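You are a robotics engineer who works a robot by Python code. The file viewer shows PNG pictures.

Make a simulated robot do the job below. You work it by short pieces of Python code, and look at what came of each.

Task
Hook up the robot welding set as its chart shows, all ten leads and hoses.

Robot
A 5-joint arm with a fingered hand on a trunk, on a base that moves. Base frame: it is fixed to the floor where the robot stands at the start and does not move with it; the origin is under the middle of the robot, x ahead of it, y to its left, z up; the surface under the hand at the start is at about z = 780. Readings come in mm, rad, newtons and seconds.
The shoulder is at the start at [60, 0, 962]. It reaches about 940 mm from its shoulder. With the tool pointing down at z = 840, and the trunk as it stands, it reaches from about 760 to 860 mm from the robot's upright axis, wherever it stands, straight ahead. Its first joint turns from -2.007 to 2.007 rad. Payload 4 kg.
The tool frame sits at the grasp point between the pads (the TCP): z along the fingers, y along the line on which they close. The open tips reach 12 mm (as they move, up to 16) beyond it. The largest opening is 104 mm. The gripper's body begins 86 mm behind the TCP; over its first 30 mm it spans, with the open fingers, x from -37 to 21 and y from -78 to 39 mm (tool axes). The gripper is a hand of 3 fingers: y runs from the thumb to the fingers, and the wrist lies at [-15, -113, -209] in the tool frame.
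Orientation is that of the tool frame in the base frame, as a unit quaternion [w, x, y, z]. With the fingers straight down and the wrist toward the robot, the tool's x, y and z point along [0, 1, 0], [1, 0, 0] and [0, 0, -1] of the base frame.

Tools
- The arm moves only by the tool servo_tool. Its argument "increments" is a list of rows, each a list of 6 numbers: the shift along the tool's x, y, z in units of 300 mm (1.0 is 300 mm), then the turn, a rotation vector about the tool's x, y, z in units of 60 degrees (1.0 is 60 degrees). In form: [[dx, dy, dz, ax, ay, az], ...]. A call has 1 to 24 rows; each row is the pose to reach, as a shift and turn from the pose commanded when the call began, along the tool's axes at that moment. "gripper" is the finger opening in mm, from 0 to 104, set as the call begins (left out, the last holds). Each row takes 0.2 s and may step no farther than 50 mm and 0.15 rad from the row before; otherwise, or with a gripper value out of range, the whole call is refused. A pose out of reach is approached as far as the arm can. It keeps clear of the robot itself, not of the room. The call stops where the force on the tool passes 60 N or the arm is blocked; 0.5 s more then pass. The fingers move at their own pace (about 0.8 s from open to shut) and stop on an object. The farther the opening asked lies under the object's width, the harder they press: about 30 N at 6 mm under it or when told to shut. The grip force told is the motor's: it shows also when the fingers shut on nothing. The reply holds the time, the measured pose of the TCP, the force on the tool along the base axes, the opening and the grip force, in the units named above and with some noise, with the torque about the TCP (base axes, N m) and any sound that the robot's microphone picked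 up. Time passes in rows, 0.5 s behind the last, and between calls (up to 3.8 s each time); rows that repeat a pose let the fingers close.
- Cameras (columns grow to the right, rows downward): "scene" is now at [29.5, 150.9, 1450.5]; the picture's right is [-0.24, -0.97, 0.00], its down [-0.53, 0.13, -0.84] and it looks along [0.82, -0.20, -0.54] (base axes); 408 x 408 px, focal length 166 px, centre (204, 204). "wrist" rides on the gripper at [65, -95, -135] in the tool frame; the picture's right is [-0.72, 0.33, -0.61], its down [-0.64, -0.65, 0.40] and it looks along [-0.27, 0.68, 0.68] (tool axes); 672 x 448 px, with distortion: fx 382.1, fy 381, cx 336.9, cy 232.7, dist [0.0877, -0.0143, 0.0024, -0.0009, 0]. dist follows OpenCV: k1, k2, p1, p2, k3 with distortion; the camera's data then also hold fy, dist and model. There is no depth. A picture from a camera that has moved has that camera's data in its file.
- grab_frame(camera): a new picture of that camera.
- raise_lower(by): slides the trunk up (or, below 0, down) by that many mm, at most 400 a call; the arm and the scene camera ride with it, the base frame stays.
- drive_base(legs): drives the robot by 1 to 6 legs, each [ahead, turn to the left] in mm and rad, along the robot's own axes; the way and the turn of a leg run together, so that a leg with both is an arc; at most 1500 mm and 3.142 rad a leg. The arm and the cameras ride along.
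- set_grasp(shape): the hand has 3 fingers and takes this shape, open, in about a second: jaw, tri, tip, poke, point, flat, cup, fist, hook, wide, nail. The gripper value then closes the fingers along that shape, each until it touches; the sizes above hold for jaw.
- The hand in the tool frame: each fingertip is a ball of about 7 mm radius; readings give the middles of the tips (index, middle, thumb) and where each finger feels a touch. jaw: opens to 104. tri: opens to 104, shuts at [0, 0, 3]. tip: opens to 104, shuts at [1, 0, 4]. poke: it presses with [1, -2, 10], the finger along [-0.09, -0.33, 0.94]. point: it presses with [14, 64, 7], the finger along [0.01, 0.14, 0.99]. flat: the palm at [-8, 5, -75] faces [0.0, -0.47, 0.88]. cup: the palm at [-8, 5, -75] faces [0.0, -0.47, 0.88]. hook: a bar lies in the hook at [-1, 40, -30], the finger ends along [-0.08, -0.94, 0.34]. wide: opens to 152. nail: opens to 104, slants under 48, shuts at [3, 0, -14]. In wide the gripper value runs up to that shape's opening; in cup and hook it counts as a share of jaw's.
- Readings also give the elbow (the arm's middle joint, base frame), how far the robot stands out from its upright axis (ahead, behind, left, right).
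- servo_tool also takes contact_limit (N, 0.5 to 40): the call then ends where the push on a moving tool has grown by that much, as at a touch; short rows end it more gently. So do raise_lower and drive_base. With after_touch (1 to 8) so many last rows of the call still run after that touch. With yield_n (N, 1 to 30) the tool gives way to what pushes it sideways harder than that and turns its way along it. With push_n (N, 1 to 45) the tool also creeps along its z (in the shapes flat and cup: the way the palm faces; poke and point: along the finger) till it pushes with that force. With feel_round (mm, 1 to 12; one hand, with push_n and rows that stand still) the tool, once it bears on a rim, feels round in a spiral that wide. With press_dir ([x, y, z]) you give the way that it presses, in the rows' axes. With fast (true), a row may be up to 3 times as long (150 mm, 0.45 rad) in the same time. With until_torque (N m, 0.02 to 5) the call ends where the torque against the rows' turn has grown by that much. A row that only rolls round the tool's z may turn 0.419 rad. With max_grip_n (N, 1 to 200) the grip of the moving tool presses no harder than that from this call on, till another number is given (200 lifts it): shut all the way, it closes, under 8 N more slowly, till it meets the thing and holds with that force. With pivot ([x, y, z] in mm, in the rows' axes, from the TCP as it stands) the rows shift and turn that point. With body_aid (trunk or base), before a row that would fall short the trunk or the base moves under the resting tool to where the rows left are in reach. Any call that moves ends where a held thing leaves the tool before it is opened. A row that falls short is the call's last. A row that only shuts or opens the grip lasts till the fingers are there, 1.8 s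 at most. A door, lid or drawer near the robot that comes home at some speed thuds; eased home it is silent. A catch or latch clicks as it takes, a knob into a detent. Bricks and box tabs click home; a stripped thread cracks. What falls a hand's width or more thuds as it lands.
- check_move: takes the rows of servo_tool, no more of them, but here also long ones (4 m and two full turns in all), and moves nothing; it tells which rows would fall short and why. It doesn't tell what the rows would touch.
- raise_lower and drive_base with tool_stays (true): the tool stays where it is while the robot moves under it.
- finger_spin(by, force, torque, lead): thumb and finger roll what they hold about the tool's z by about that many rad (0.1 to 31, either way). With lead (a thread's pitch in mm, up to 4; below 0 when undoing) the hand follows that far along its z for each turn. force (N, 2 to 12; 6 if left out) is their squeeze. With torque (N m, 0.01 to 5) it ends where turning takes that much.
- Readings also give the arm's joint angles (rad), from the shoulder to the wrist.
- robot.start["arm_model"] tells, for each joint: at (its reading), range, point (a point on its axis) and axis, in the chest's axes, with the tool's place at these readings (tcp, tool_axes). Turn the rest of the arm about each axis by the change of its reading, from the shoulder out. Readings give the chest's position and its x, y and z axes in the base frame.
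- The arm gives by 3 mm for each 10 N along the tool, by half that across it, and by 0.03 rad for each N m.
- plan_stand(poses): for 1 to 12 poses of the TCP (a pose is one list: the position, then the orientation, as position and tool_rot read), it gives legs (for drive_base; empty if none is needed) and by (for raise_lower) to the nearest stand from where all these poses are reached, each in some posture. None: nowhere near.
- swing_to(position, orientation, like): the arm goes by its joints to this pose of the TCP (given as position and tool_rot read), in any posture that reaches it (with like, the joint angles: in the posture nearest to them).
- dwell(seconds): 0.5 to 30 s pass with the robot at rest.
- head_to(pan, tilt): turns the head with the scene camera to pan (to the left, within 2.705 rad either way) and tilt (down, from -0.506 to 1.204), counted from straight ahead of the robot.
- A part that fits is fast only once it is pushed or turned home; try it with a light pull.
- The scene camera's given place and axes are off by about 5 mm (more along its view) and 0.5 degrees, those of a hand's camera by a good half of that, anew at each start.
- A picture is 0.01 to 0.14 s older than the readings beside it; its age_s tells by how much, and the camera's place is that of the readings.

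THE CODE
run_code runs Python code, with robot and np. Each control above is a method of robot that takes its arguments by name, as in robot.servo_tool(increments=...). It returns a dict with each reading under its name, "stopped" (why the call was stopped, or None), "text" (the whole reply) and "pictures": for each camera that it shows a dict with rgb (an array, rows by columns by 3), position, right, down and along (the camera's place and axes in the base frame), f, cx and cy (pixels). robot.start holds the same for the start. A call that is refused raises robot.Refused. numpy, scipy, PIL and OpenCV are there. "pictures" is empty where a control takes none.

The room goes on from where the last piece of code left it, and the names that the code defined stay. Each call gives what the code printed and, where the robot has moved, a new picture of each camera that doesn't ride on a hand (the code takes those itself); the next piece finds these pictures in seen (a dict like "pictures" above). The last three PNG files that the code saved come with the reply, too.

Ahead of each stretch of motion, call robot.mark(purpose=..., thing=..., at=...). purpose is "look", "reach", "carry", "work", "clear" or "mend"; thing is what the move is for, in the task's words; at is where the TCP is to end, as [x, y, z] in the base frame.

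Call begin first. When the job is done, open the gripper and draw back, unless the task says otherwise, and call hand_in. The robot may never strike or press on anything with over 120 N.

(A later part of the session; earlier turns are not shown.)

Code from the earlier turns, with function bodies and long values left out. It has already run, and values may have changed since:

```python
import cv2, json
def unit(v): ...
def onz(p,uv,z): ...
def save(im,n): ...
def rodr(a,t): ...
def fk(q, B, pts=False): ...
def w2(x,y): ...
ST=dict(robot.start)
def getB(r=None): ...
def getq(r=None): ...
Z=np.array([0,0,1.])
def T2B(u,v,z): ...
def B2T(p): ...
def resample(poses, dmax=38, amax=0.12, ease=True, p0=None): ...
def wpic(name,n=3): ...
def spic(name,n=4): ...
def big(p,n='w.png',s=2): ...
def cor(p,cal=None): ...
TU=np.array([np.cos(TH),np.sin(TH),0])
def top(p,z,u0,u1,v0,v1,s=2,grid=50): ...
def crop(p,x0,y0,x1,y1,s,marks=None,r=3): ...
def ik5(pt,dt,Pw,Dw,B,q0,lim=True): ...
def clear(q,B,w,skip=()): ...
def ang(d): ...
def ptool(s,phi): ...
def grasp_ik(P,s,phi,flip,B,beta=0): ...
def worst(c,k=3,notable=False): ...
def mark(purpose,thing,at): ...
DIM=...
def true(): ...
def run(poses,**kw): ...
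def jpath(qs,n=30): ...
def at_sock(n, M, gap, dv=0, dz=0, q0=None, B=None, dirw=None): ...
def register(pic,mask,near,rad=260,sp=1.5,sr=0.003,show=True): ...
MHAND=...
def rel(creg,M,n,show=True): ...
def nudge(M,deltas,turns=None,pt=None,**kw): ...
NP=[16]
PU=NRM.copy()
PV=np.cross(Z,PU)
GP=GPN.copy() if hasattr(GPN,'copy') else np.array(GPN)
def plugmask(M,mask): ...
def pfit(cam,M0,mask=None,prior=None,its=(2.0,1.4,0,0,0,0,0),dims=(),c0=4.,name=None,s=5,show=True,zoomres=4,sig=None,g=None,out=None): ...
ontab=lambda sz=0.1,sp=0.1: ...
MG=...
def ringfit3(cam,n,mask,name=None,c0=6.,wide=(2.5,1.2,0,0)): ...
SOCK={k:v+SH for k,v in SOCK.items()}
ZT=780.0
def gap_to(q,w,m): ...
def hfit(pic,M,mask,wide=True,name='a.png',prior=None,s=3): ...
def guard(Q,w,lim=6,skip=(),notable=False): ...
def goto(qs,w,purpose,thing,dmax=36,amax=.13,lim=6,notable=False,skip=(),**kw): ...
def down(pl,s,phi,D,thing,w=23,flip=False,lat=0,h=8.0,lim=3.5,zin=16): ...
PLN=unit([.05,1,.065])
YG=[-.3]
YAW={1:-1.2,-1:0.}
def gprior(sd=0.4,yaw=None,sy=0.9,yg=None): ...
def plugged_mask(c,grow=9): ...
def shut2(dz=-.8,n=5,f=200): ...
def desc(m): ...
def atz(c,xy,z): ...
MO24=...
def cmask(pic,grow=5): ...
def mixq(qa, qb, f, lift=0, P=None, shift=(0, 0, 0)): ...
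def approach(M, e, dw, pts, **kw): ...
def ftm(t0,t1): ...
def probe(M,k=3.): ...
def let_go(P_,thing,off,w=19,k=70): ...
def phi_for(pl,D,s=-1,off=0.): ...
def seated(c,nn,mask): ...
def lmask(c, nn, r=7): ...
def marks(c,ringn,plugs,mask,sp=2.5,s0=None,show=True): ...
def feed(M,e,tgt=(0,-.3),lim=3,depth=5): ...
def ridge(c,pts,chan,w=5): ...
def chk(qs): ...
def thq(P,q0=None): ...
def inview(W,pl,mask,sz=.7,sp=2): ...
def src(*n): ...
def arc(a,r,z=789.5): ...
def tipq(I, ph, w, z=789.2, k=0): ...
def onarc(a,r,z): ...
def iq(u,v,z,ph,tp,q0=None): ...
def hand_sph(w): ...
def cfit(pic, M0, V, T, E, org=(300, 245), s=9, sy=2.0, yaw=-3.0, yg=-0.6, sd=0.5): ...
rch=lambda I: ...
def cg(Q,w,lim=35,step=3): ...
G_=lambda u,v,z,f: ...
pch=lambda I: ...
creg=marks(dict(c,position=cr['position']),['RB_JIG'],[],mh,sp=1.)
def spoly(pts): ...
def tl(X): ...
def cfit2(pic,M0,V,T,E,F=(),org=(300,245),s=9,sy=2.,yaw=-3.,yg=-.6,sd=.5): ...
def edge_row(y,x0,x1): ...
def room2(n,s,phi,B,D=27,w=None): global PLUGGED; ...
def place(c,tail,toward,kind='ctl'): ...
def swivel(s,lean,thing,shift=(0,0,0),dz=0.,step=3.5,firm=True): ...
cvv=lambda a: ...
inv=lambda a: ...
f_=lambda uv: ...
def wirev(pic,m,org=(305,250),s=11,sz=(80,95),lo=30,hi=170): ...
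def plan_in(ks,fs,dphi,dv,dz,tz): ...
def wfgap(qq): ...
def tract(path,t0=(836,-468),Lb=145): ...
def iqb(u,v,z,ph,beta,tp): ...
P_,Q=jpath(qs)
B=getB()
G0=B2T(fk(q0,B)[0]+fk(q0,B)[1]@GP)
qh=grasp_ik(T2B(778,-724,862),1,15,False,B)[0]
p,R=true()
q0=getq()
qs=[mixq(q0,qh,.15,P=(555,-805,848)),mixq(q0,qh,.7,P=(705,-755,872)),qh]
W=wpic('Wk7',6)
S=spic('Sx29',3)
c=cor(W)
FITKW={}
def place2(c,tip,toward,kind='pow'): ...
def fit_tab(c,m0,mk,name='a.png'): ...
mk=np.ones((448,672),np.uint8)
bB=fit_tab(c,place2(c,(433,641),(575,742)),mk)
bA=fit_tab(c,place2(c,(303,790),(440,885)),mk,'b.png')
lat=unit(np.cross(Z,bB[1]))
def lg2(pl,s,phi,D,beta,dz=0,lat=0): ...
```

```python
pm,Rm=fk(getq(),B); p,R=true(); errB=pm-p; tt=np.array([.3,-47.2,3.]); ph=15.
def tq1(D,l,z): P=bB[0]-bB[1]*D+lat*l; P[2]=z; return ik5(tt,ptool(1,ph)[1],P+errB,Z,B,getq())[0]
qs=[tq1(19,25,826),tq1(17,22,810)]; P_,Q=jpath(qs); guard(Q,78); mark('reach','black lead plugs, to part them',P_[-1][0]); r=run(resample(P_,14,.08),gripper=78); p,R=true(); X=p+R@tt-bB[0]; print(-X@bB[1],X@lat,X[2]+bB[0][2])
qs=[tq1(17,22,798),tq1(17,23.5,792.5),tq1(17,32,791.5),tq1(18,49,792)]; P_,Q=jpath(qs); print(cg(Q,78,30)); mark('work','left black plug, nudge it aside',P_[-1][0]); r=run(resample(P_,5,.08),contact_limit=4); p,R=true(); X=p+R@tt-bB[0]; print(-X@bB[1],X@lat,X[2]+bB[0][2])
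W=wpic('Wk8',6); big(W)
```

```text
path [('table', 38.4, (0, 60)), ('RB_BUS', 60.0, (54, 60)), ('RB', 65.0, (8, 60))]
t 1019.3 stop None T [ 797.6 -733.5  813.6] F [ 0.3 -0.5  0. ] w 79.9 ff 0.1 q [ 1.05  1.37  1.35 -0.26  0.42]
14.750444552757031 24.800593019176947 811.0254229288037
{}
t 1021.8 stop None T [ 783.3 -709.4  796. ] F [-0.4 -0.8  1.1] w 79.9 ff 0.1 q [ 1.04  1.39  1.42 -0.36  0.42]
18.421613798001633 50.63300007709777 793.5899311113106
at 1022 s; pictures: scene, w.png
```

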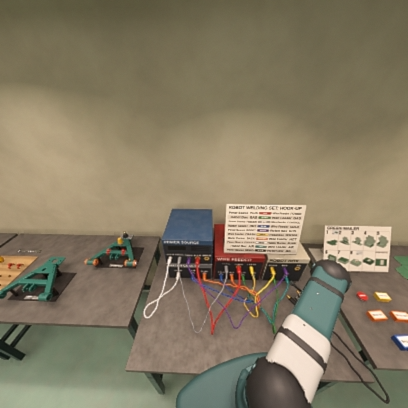

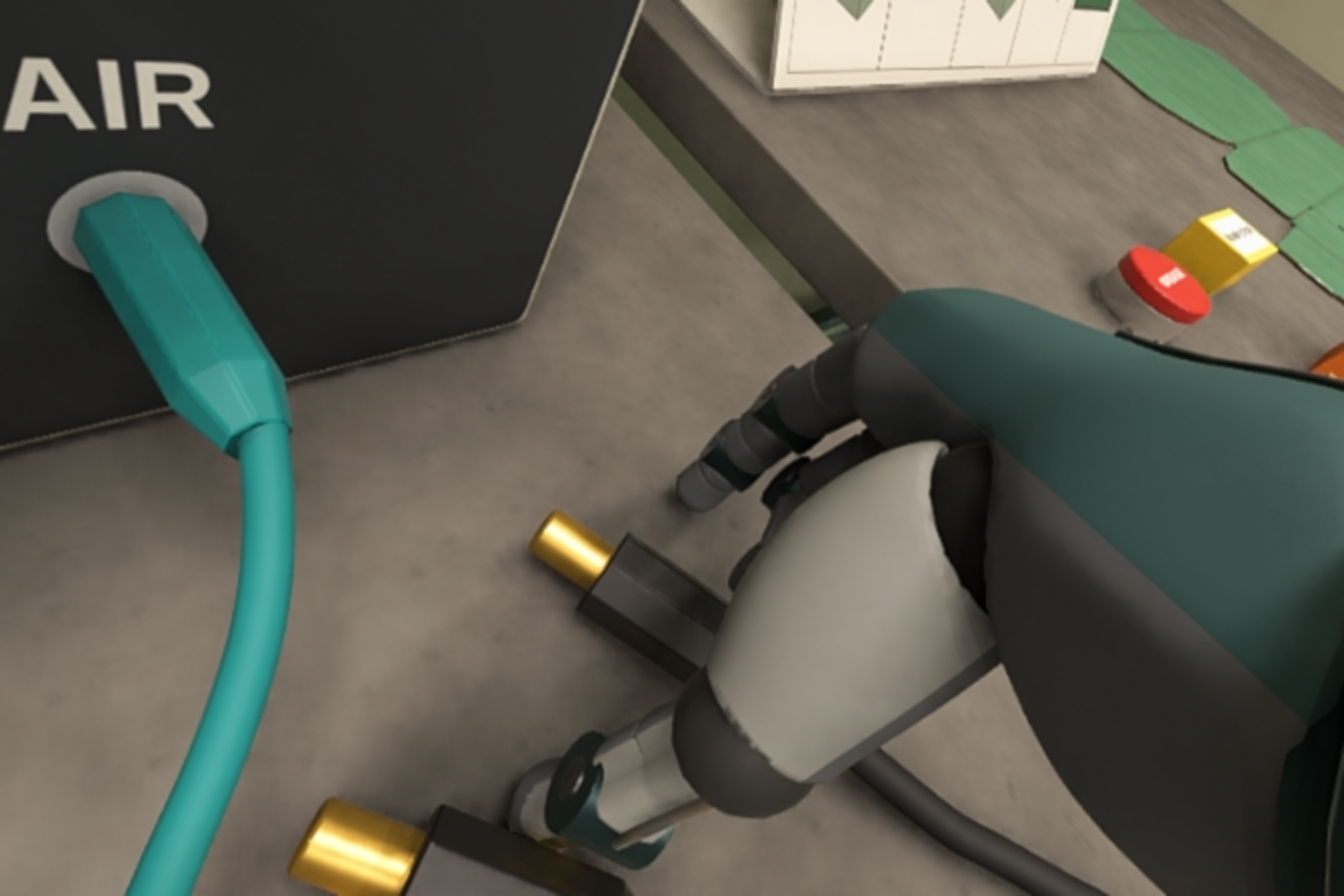

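```python
c=cor(W); mk=np.ones((448,672),np.uint8); cv2.fillPoly(mk,[(np.array([(505,830),(512,775),(560,740),(670,695),(700,660),(725,590),(900,590),(900,896),(640,885),(560,850)])/2).astype(np.int32)],0); mk[444:]=0
bB=fit_tab(c,bB,mk); bA=fit_tab(c,place2(c,(308,838),(520,896)),mk,'b.png')
for f in (13,16):
    q,off=lg2(bB,1,f,29.5,0,1.5); print(f,round(off),'own',gap_to(q,27,bB),'A',gap_to(q,27,bA),worst(clear(q,B,27),2),cg(q[None],27,25))
```

```text
0.5 mid [ 782.1 -714.6  790.4] ang 22.9 pitch -0.4 tip [ 817. -700.  790.] tail [ 758. -725.  791.] roll 11.0
0.93 mid [ 755.1 -651.2  790.5] ang 34.6 pitch 3.9 tip [ 786. -630.  793.] tail [ 734. -666.  789.] roll 33.0
13 6 own (-0.1, 14) A (8.6, 27) [('table', 4.1, 0), ('RB_BUS', 63.4, 54)] {}
16 2 own (-0.5, 14) A (8.2, 27) [('table', 4.1, 0), ('RB_BUS', 63.5, 54)] {}
at 1022 s; pictures: a.png, b.png
```

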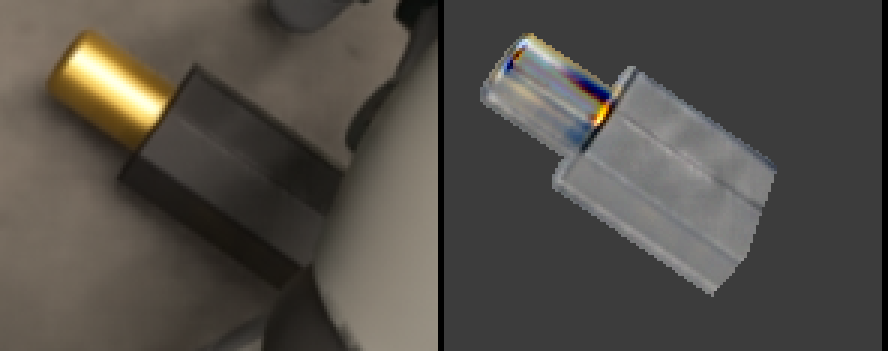

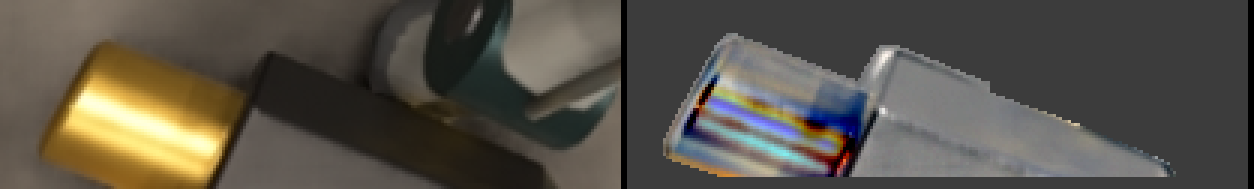

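```python
qg=down((bB[0]+Z*2.2,bB[1],bB[2],bB[3]),1,15.,29.5,'black lead plug',w=27,zin=15,lim=3)
W=wpic('Wk9',6); big(W); pl4=inview(W,bB,MO24)
```

```text
phi 15.0 e 0.0 off 3.6 q [ 1.06  1.43  1.38 -0.36  0.42] own (-1.4, 14) [('RB_BUS', 63.6, 54), ('RB', 81.3, 6)]
path [('table', 12.7, (0, 60)), ('RB_BUS', 64.1, (54, 0)), ('RB_AIR', 69.3, (26, 0))]
own (-2.8, 14)
t 1024.0 stop None T [ 773.9 -719.2  777.4] F [-0.9 -0.4  2.1] w 27.6 ff 0.0 q [ 1.06  1.44  1.37 -0.36  0.41]
    touch: [-, [-8.0, 2.4, -23.8], -]
left [1.1 1.  1.4]
0.45 mid [ 781.5 -714.4  790.4] ang 23.5 pitch 0.1 tip [ 816. -699.  791.] tail [ 758. -725.  790.] D 30.5 axis [  1.9  -1.5 -12.8] yaw 3.0
at 1024 s; pictures: scene, w.png, a.png
```

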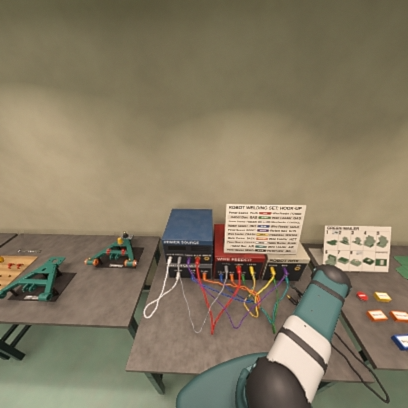

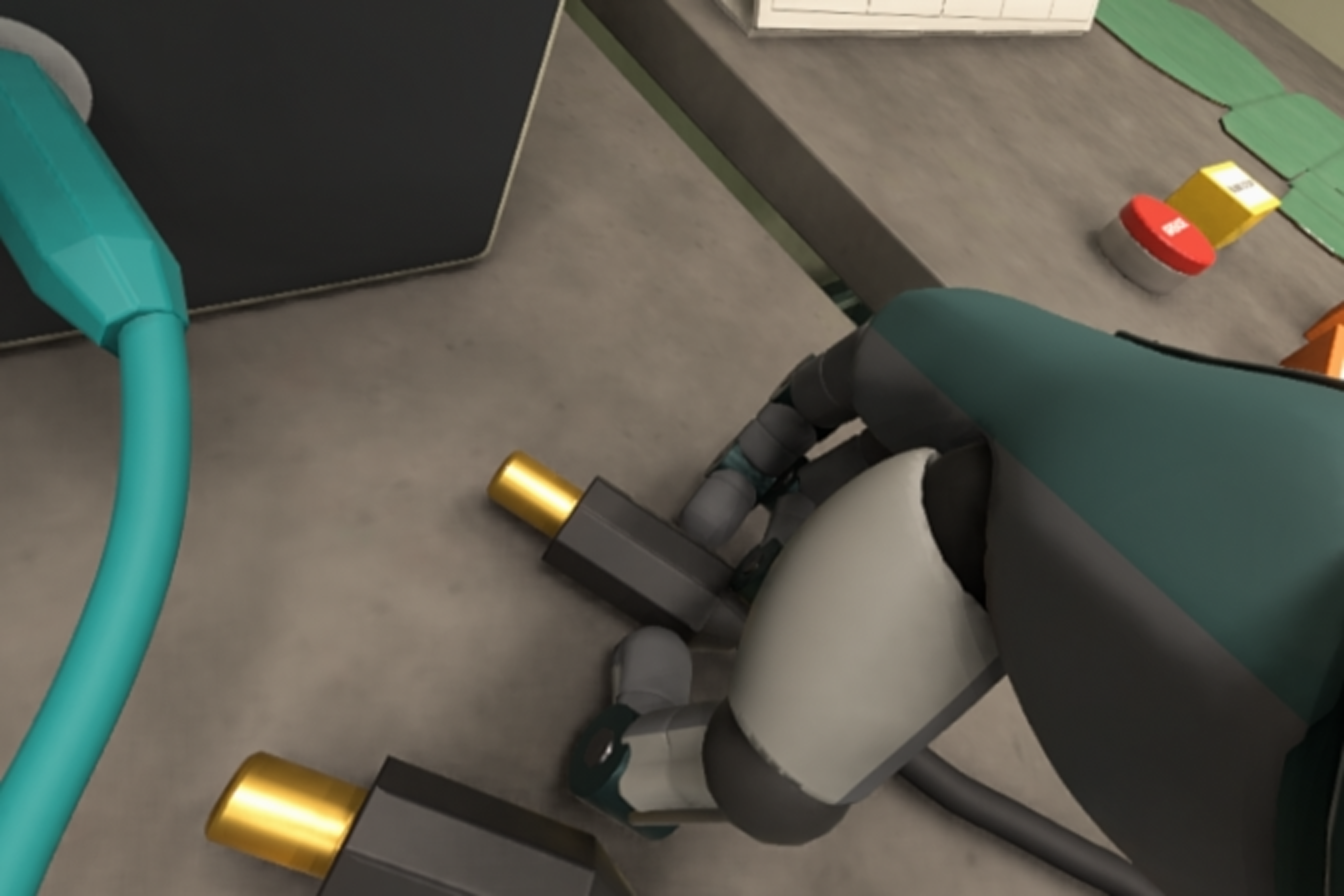

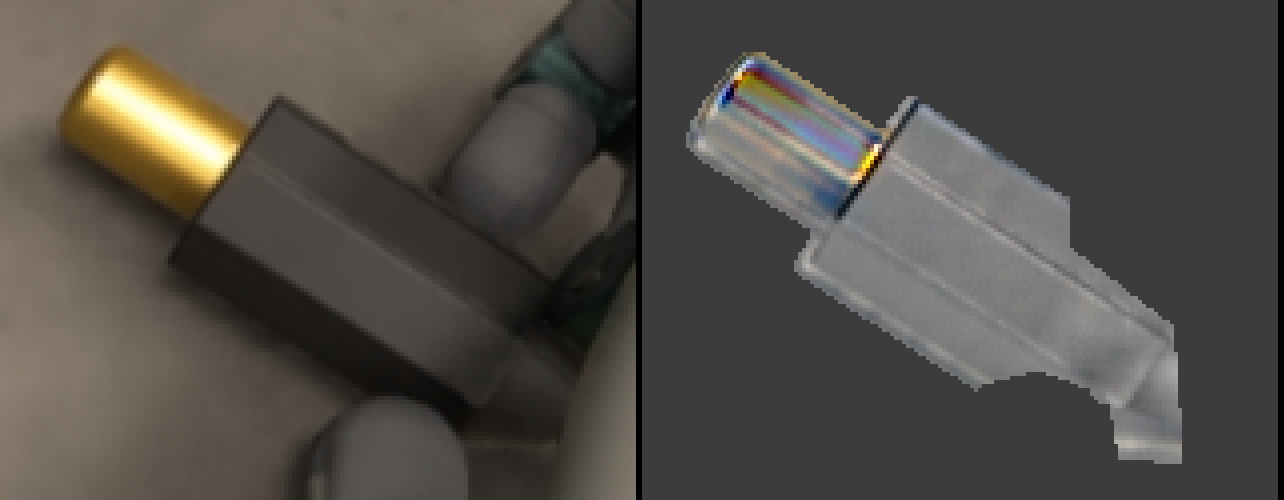

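```python
r=shut2(dz=.3,n=3,f=200); print(ST['fingertips'])
W=wpic('Wk10',6); M=hfit(W,(lambda p,R:(R.T@(pl4[0]-p),R.T@pl4[1],R.T@pl4[2],pl4[3]))(*true()),MG,wide=False,prior=gprior(sd=.6,sy=8,yaw=0),name='a.png',s=3)
n='RB_JIG'; B=getB(); qa=getq(); qe=at_sock(n,M,22,dz=6)[0]; print(qe.round(2)); G0=B2T(fk(qa,B)[0]+fk(qa,B)[1]@GP)
qs=[mixq(qa,qe,.03,P=G0+[0,-2,28]),mixq(qa,qe,.55,P=(782,-712,895)),qe]; P_,Q=jpath(qs); guard(Q[10:],15); print(cg(Q,15,30))
```

```text
t 1025.4 stop None T [ 773.9 -719.2  776.9] F [-0.3 -0.4 -0.1] w 14.6 ff 30.1 q [ 1.06  1.44  1.37 -0.36  0.41]
    touch: [[2.9, 10.6, -12.9], -, [3.4, -10.5, -13.9]]
[[2.4, 14.7, -13.6], [-8.5, -3.5, -54.6], [1.9, -16.3, -15.1]]
   cost 0.44   A [  3.   -1.1 -15.3] D 30.6 phi 15.3 yaw 6.0 tip [49.3  0.8 -2.6]
[1.01 1.14 1.35 0.33 0.96]
path [('table', 19.4, (0, 0)), ('RB_BUS', 50.0, (27, 80)), ('RB', 60.1, (6, 80))]
{}
at 1025 s; pictures: scene, a.png
```

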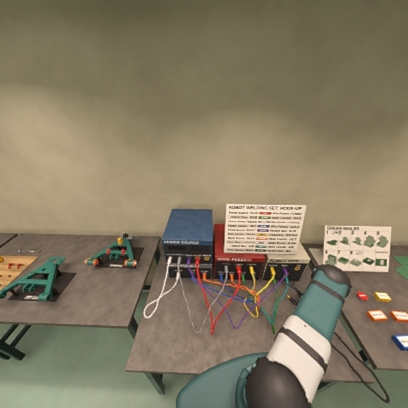

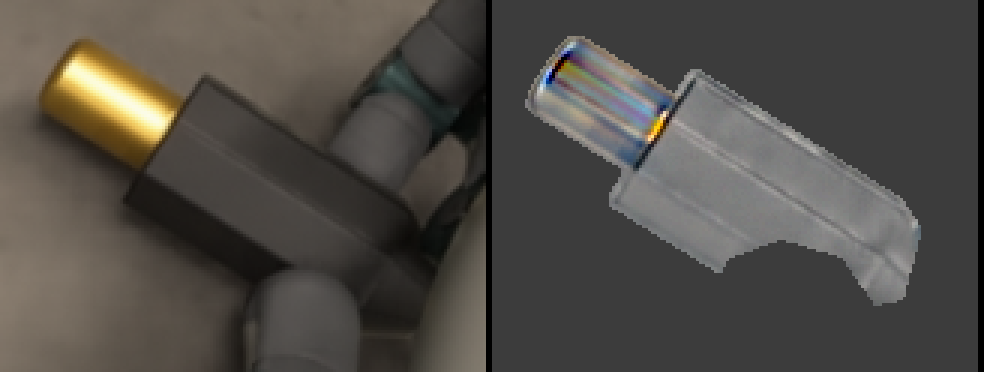

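```python
mark('carry','black lead plug to robot JIG',fk(qe,B)[0]); r=run(resample(P_,22,.09))
W=wpic('Wk11',8); pic=W; big(W); M2=hfit(W,M,MG,wide=True,prior=gprior(sd=.6,sy=8,yaw=0),name='a.png',s=3); S=spic('Sx30',3); save(top(S,788,330,920,-1100,-380,2),'o2.png')
```

```text
t 1028.6 stop None T [ 813.6 -692.5  909.3] F [-0.3  0.2 -1.6] w 14.5 ff 29.9 q [1.   1.15 1.35 0.32 0.96]
    touch: [[2.8, 9.6, -13.7], -, [3.5, -11.2, -13.9]]
   cost 0.75   A [  3.2  -1.6 -16. ] D 30.4 phi 14.2 yaw 5.1 tip [49.6 -0.4 -4.3]
at 1029 s; pictures: scene, w.png, a.png, o2.png
```

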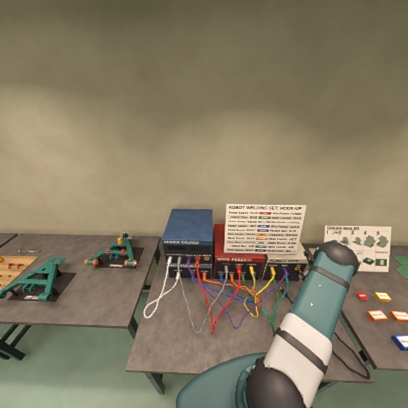

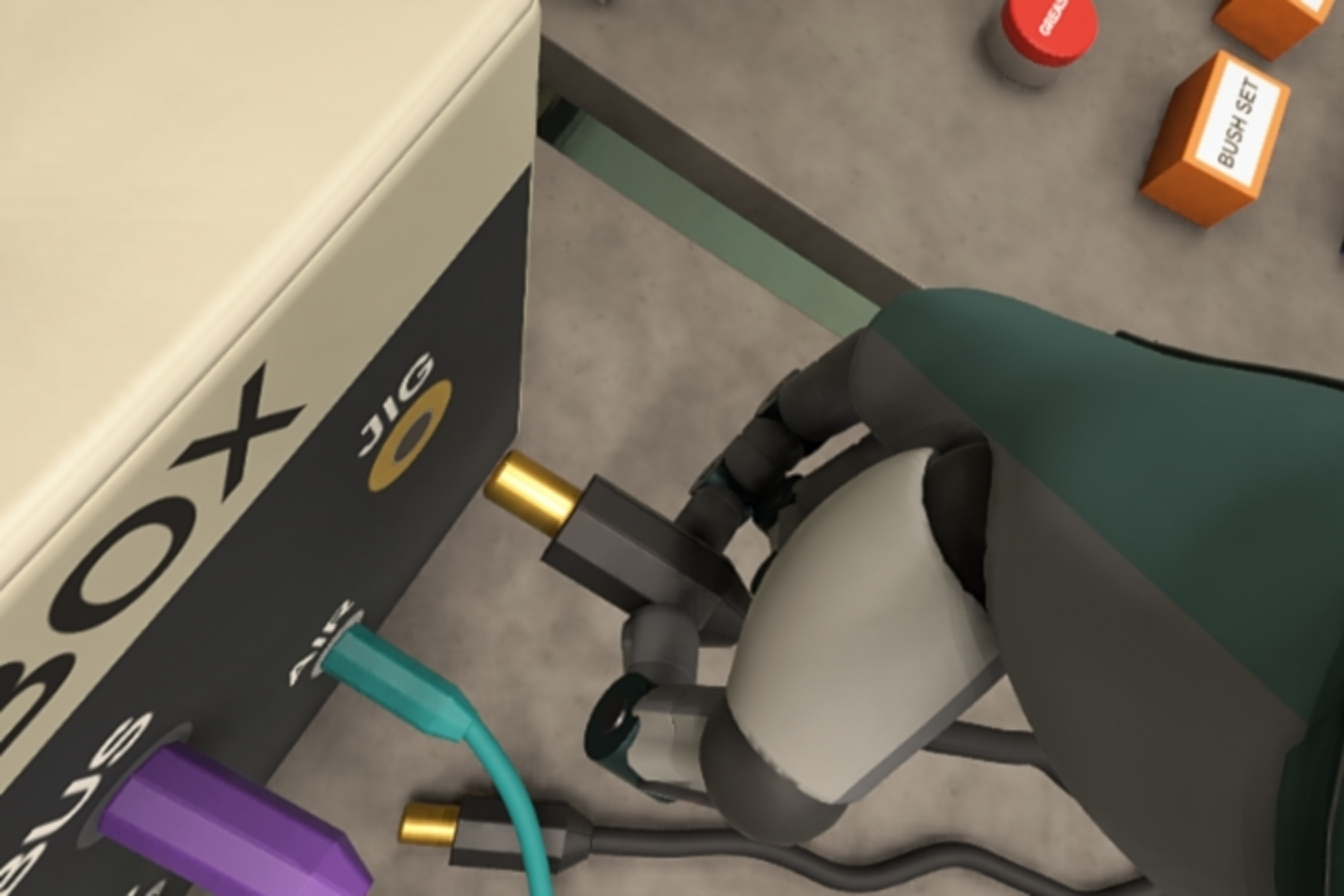

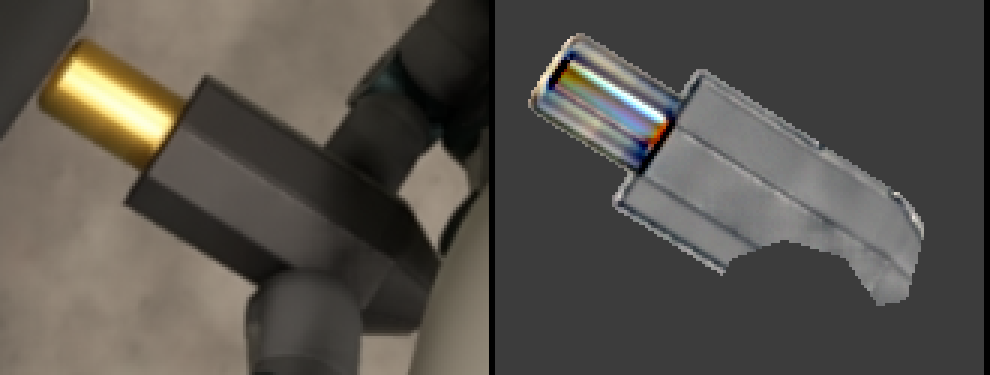

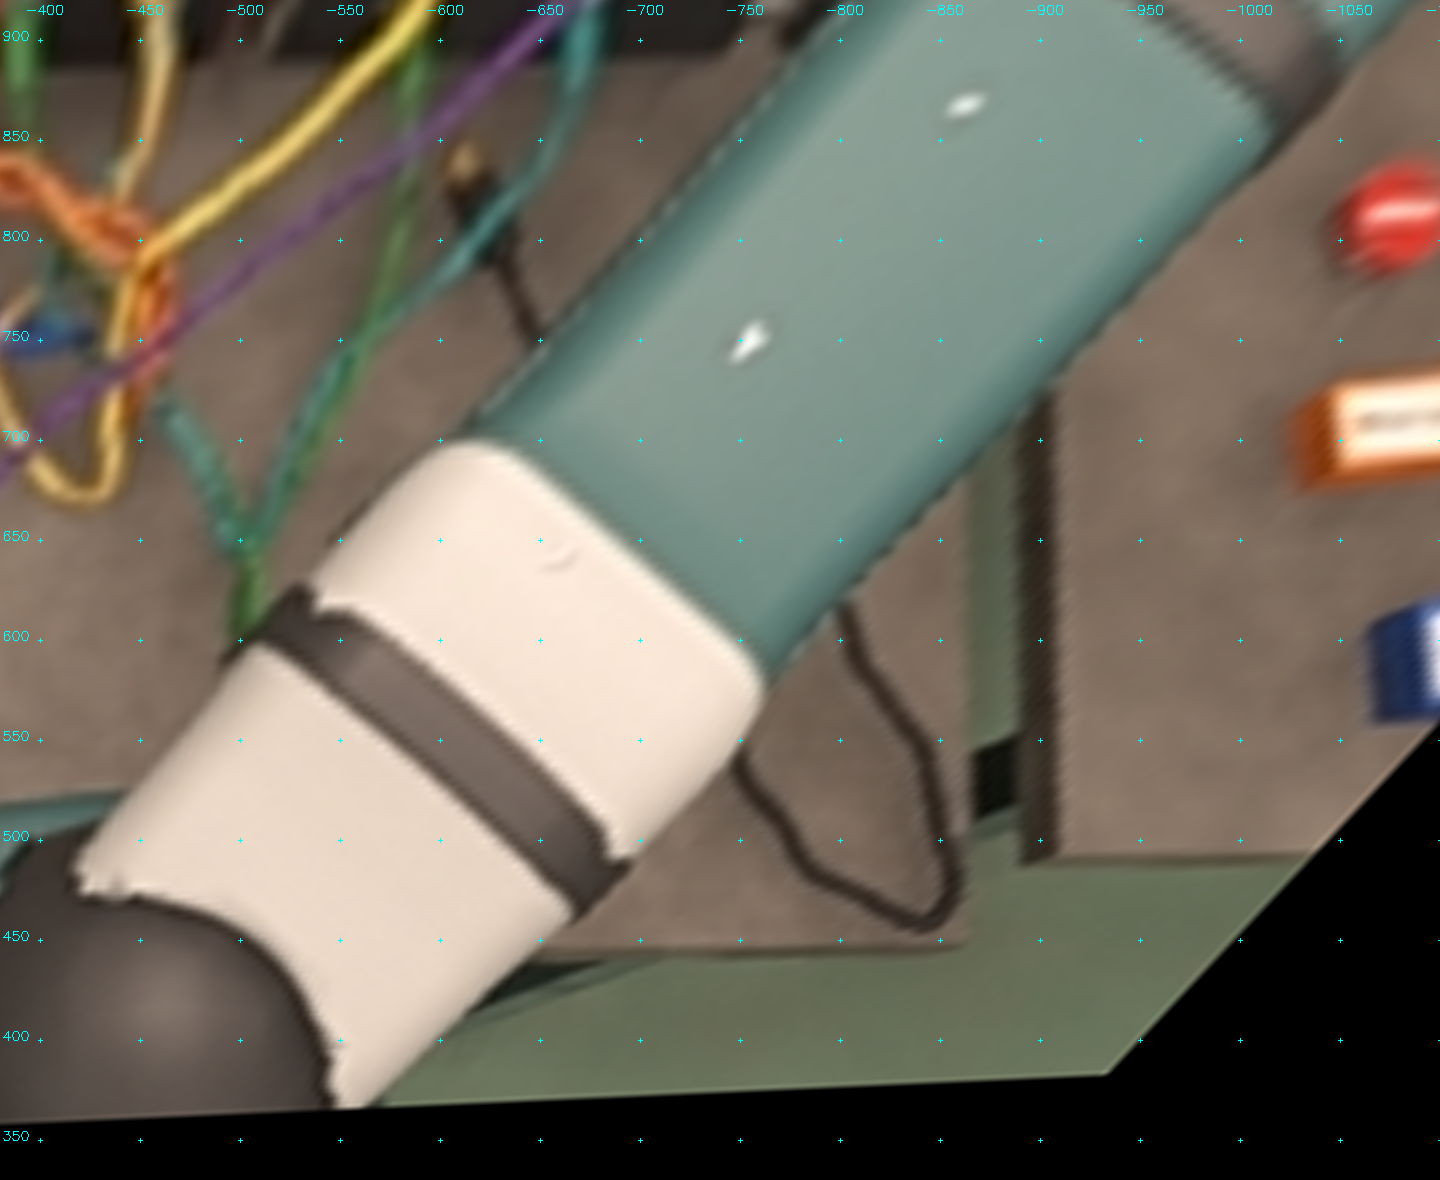

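```python
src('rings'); print(YAW,YG,PLN)
prK=gprior(sd=.15,sy=.8,yg=-.4,yaw=5.6)
def seek(M,n,img=True,new=True,rad=170,mask=None):
    global pic,creg
    if new: NP[0]+=1; pic=wpic('V%d'%NP[0],6)
    M=hfit(pic,M,MG if mask is None else mask,wide=False,name='a.png' if img else None,prior=prK,s=3)
    mh=plugmask(M,MG*MHAND)*cmask(pic)*plugged_mask(cor(pic)); c=register(pic,mh,SOCK[n],rad=rad,show=True); rel(c,M,n)
    o=ringfit3(c,n,plugmask(M,MG*MHAND),name='b.png'); creg=c
    if o is not None: print('   ring',B2T(o[1]).round(2),round(o[2],2),round(o[3],1)); creg=o[0]
    p,R,e=rel(creg,M,n); d=R@M[1]; print('   ray',B2T(unit(SOCK[n]-creg['position'])).round(2)); return M,e,np.degrees([d@PV,d[2]])
M,e,dw=seek(M2,n,new=False)
```

```text
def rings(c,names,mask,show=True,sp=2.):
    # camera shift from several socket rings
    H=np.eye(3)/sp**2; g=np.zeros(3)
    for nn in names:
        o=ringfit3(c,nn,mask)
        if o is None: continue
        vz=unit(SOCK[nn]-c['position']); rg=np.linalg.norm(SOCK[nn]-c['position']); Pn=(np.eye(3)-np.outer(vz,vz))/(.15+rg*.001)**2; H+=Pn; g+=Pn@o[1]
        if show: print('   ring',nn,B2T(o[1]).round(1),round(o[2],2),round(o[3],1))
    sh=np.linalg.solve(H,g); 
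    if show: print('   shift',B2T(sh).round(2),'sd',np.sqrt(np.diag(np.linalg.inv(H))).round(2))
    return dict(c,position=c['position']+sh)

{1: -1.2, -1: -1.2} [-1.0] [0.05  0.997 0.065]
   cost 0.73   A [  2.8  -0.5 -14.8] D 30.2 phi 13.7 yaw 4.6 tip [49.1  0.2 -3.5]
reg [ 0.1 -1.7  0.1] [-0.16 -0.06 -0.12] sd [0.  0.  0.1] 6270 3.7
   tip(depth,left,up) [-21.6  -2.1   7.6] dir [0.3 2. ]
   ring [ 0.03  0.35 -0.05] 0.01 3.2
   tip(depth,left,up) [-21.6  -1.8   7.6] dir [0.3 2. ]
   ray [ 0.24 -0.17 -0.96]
at 1029 s; pictures: a.png, b.png
```

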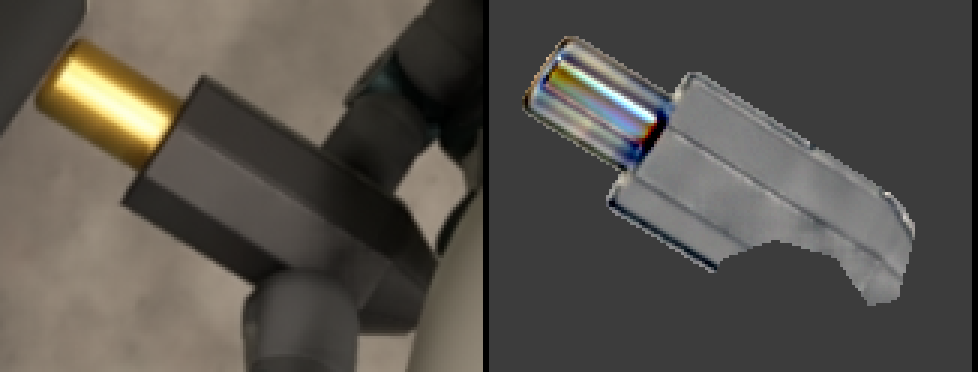

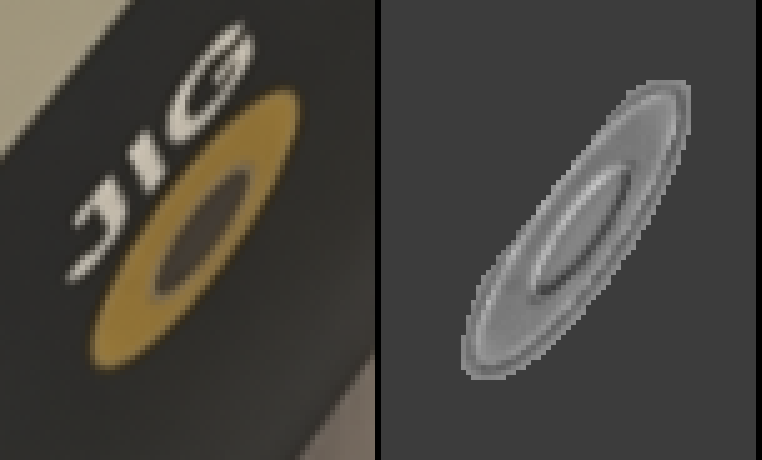

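```python
mark('carry','black lead plug into robot JIG',true()[0]+PU*(17.5-e[0])-Z*e[2]-PV*e[1])
approach(M,e-[0,0,.4],dw-[0,.5],[(-12,-.5,2),(-5,0,0)])
M,e,dw=seek(M,n); save(crop(pic,200,190,400,340,5),'w.png')
```

```text
t 1029.9 stop None T [ 830.4 -688.7  903.1] F [ 0.5  0.2 -1.3] w 14.5 ff 29.6 q [0.98 1.2  1.24 0.43 0.99]
    touch: [[2.9, 10.4, -12.8], -, [3.2, -11.3, -13.7]]
   cost 0.69   A [  2.8  -0.5 -14.7] D 30.1 phi 13.6 yaw 4.6 tip [49.1  0.3 -3.5]
reg [-0.5 -0.7 -0.9] [-0.15  0.   -0.08] sd [0.  0.  0.1] 5698 4.2
   tip(depth,left,up) [-4.5 -0.3  1.8] dir [-0.2  0.7]
   ring [-0.02  0.38 -0.06] 0.19 3.9
   tip(depth,left,up) [-4.5  0.1  1.7] dir [-0.2  0.7]
   ray [ 0.13 -0.16 -0.98]
at 1030 s; pictures: scene, a.png, b.png, w.png
```

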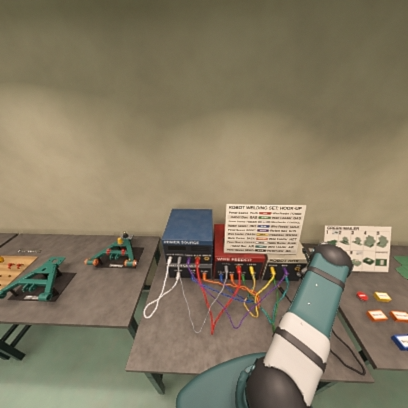

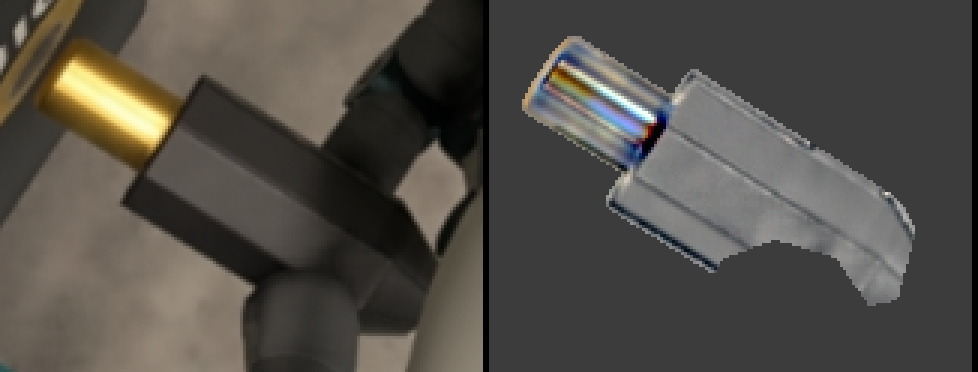

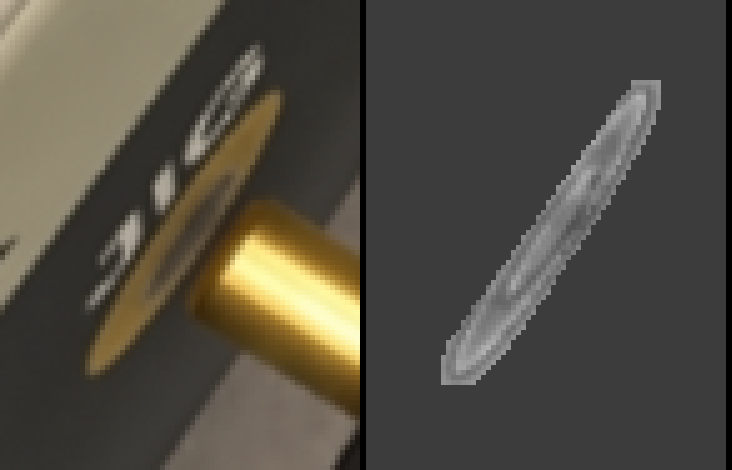

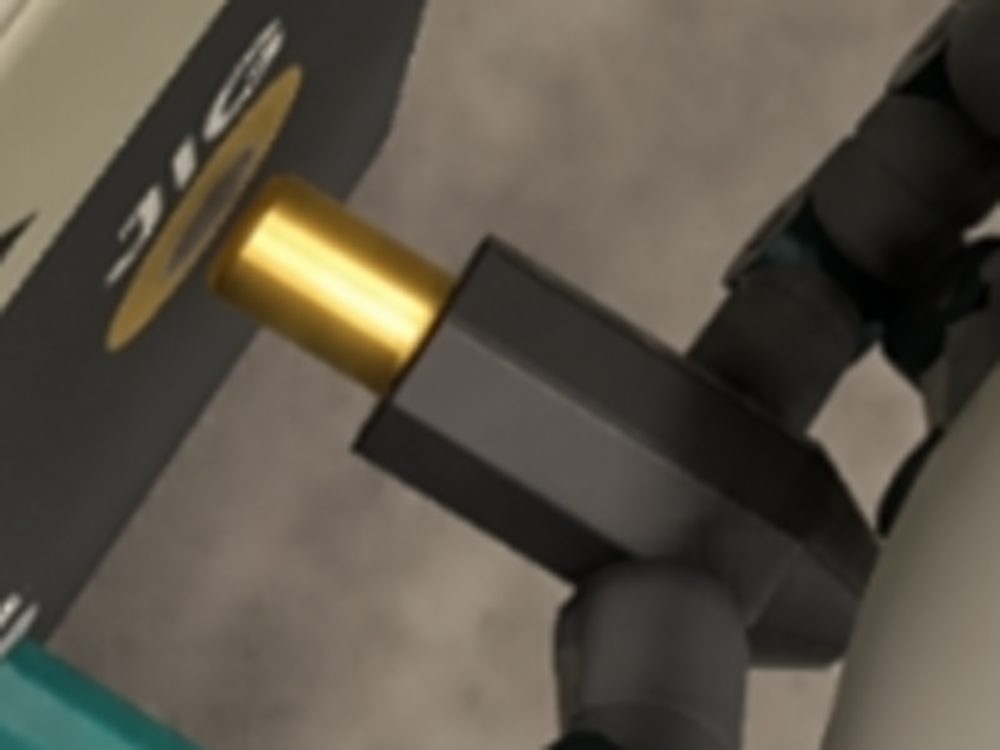

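```python
p0=true()[0]; r=feed(M,e,(0,.4),lim=4,depth=7); print(B2T(true()[0]-p0).round(1))
Mf=M; NP[0]+=1; pic=wpic('V%d'%NP[0],5); save(crop(pic,200,190,400,340,5),'w.png')
mh=plugmask(M,MG*MHAND)*cmask(pic)*plugged_mask(cor(pic)); creg=register(pic,mh,SOCK[n],rad=170); p_,R_,e1=rel(creg,M,n)
```

```text
t 1032.3 stop stopped in row 9: the force on the tool changed by as much a T [ 835.5 -686.7  900.3] F [-0.2 -0.2 -1.4] w 13.4 ff 30.2 q [0.98 1.21 1.22 0.43 1.  ]
    touch: [[3.6, 11.1, -13.1], -, [4.5, -9.5, -15.2]]
[ 4.7  1.7 -4.8]
reg [-0.6 -0.8  0.2] [-0.14 -0.05 -0.17] sd [0.  0.  0.1] 4952 4.4
   tip(depth,left,up) [ 0.1  1.4 -1.9] dir [-0.2  0.8]
at 1032 s; pictures: scene, w.png
```

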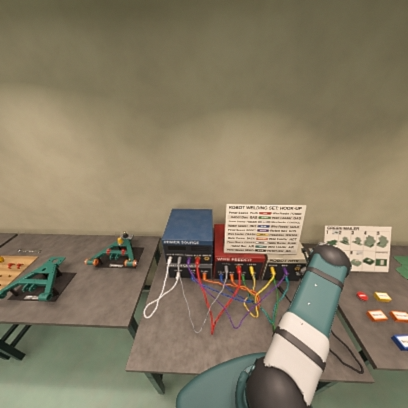

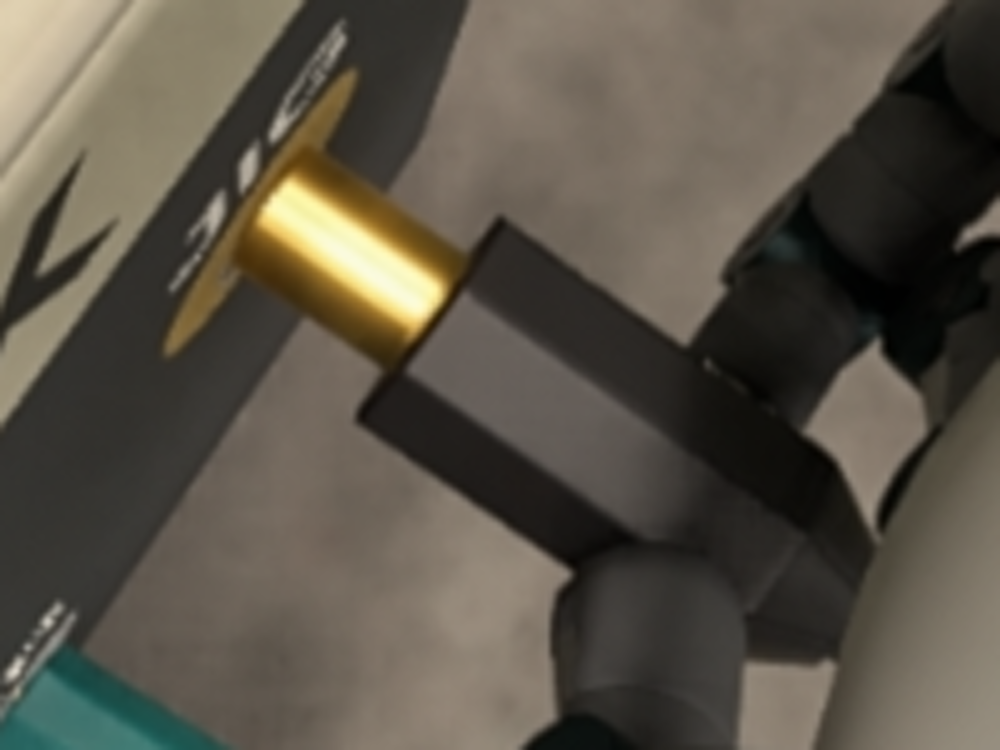

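```python
print(r['text'][:400])
pic=wpic('Wk12',10)
for sy,yg,sd in ((8,-.8,.6),(8,-.5,.15)):
    m=hfit(pic,M,MG,wide=True,prior=gprior(sd=sd,sy=sy,yg=yg,yaw=5),name='a.png',s=3); rel(creg,m,n)
o=ringfit3(creg,n,plugmask(m,MG*MHAND),name='b.png'); print(B2T(o[1]).round(2)); print(ftm(1025,1030.5),ST['fingertips']); big(pic)
```

```text
t: 1032.3
position: [990.7, -433.8, 900.3]
tool_rot: [-0.251, 0.957, 0.112, 0.09]
ft_force: [-0.1, -0.2, -1.4]
wrist_torque: [0.0, -0.04, 0.05]
gripper_width: 13.4
finger_force: 30.2
shape: nail
fingertips: [[3.0, 14.5, -13.0], [-9.1, -1.5, -58.3], [3.0, -15.4, -15.9]]
touch: [[3.6, 11.1, -13.1], -, [4.5, -9.5, -15.2]]
joint angles: [0.979, 1.213, 0.0, 1.22, 0.0, 0.431, 0.995]
elbow: [684.9, -340.
   cost 0.83   A [  3.3  -1.3 -16.3] D 30.4 phi 16.2 yaw 10.5 tip [49.   4.3 -3. ]
   tip(depth,left,up) [ 0.2 -1.9 -4.3] dir [-4.2 -4.2]
   cost 0.86   A [  3.   -0.6 -15.5] D 30.7 phi 14.5 yaw 8.8 tip [49.5  3.7 -3.5]
   tip(depth,left,up) [ 0.6 -1.7 -3.5] dir [-3.5 -1.9]
[-0.09  0.37 -0.07]
(3, array([  2.4,  14.7, -13.6]), array([  1.9, -15.6, -15. ]), np.float64(0.9), array([0., 0.])) [[3.0, 14.5, -13.0], [-9.1, -1.5, -58.3], [3.0, -15.4, -15.9]]
at 1032 s; pictures: a.png, b.png, w.png
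```

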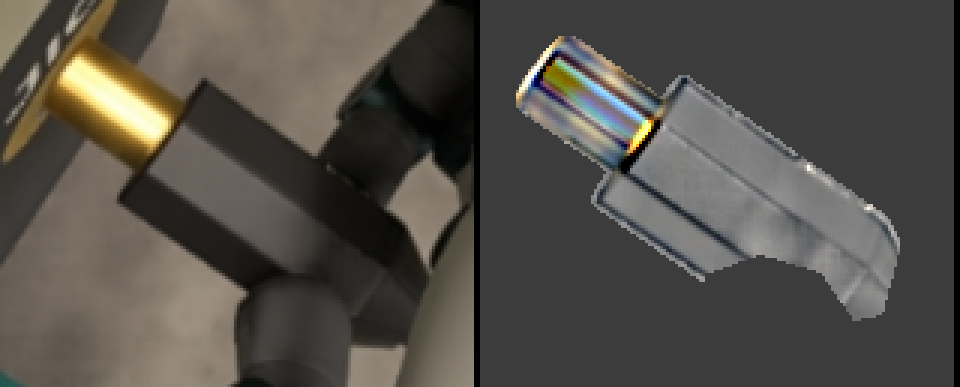

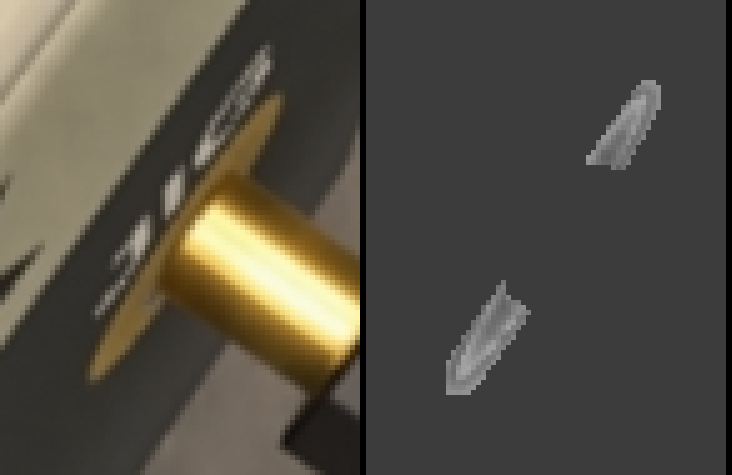

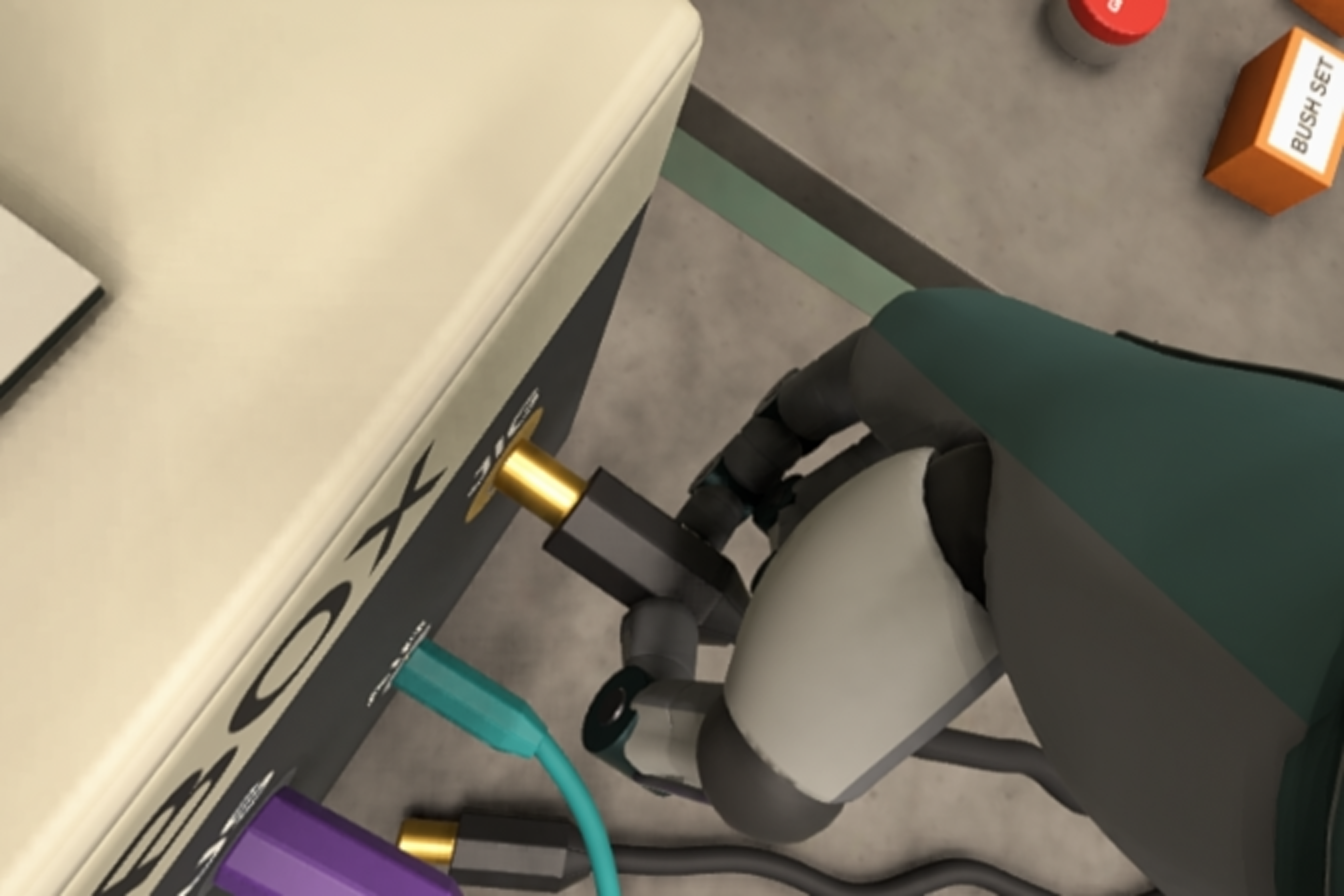

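```python
prK=gprior(sd=.15,sy=3,yg=-.5,yaw=8.5); M=m; p_,R_,e=rel(o[0],M,n); d=R_@M[1]; dw=np.degrees([d@PV,d[2]])
l,u=-e[1],.3-e[2]; r=nudge(M,[(-1.5,0,0),(-2.6,l*.4,u*.4),(-2.8,l*.85,u*.85),(-2.6,l,u),(-2.4,l,u)],turns=[(0,0),(-dw[0]*.4,-dw[1]*.4),(-dw[0]*.85,-dw[1]*.85),(-dw[0],-dw[1]),(-dw[0],-dw[1])])
M,e,dw=seek(M,n); save(crop(pic,200,190,400,340,5),'w.png')
```

```text
tip(depth,left,up) [ 0.5 -1.3 -3.5] dir [-3.5 -1.9]
t 1033.4 stop None T [ 831.3 -691.3  903. ] F [ 0.5  0.5 -1.2] w 13.4 ff 30.3 q [0.98 1.19 1.28 0.34 0.92]
    touch: [[3.5, 11.1, -13.2], -, [4.0, -10.2, -14.2]]
   cost 0.74   A [  3.   -0.6 -15.5] D 30.5 phi 14.8 yaw 9.8 tip [49.1  4.5 -3.2]
reg [-0.7 -1.2  0.1] [-0.1   0.01 -0.33] sd [0.  0.  0.1] 5940 3.8
   tip(depth,left,up) [-3.2 -2.4  0.6] dir [-1.  -0.8]
   ring [-0.04  0.6  -0.13] 0.1 3.9
   tip(depth,left,up) [-3.2 -1.8  0.5] dir [-1.  -0.8]
   ray [ 0.16 -0.21 -0.96]
at 1033 s; pictures: scene, a.png, b.png, w.png
```

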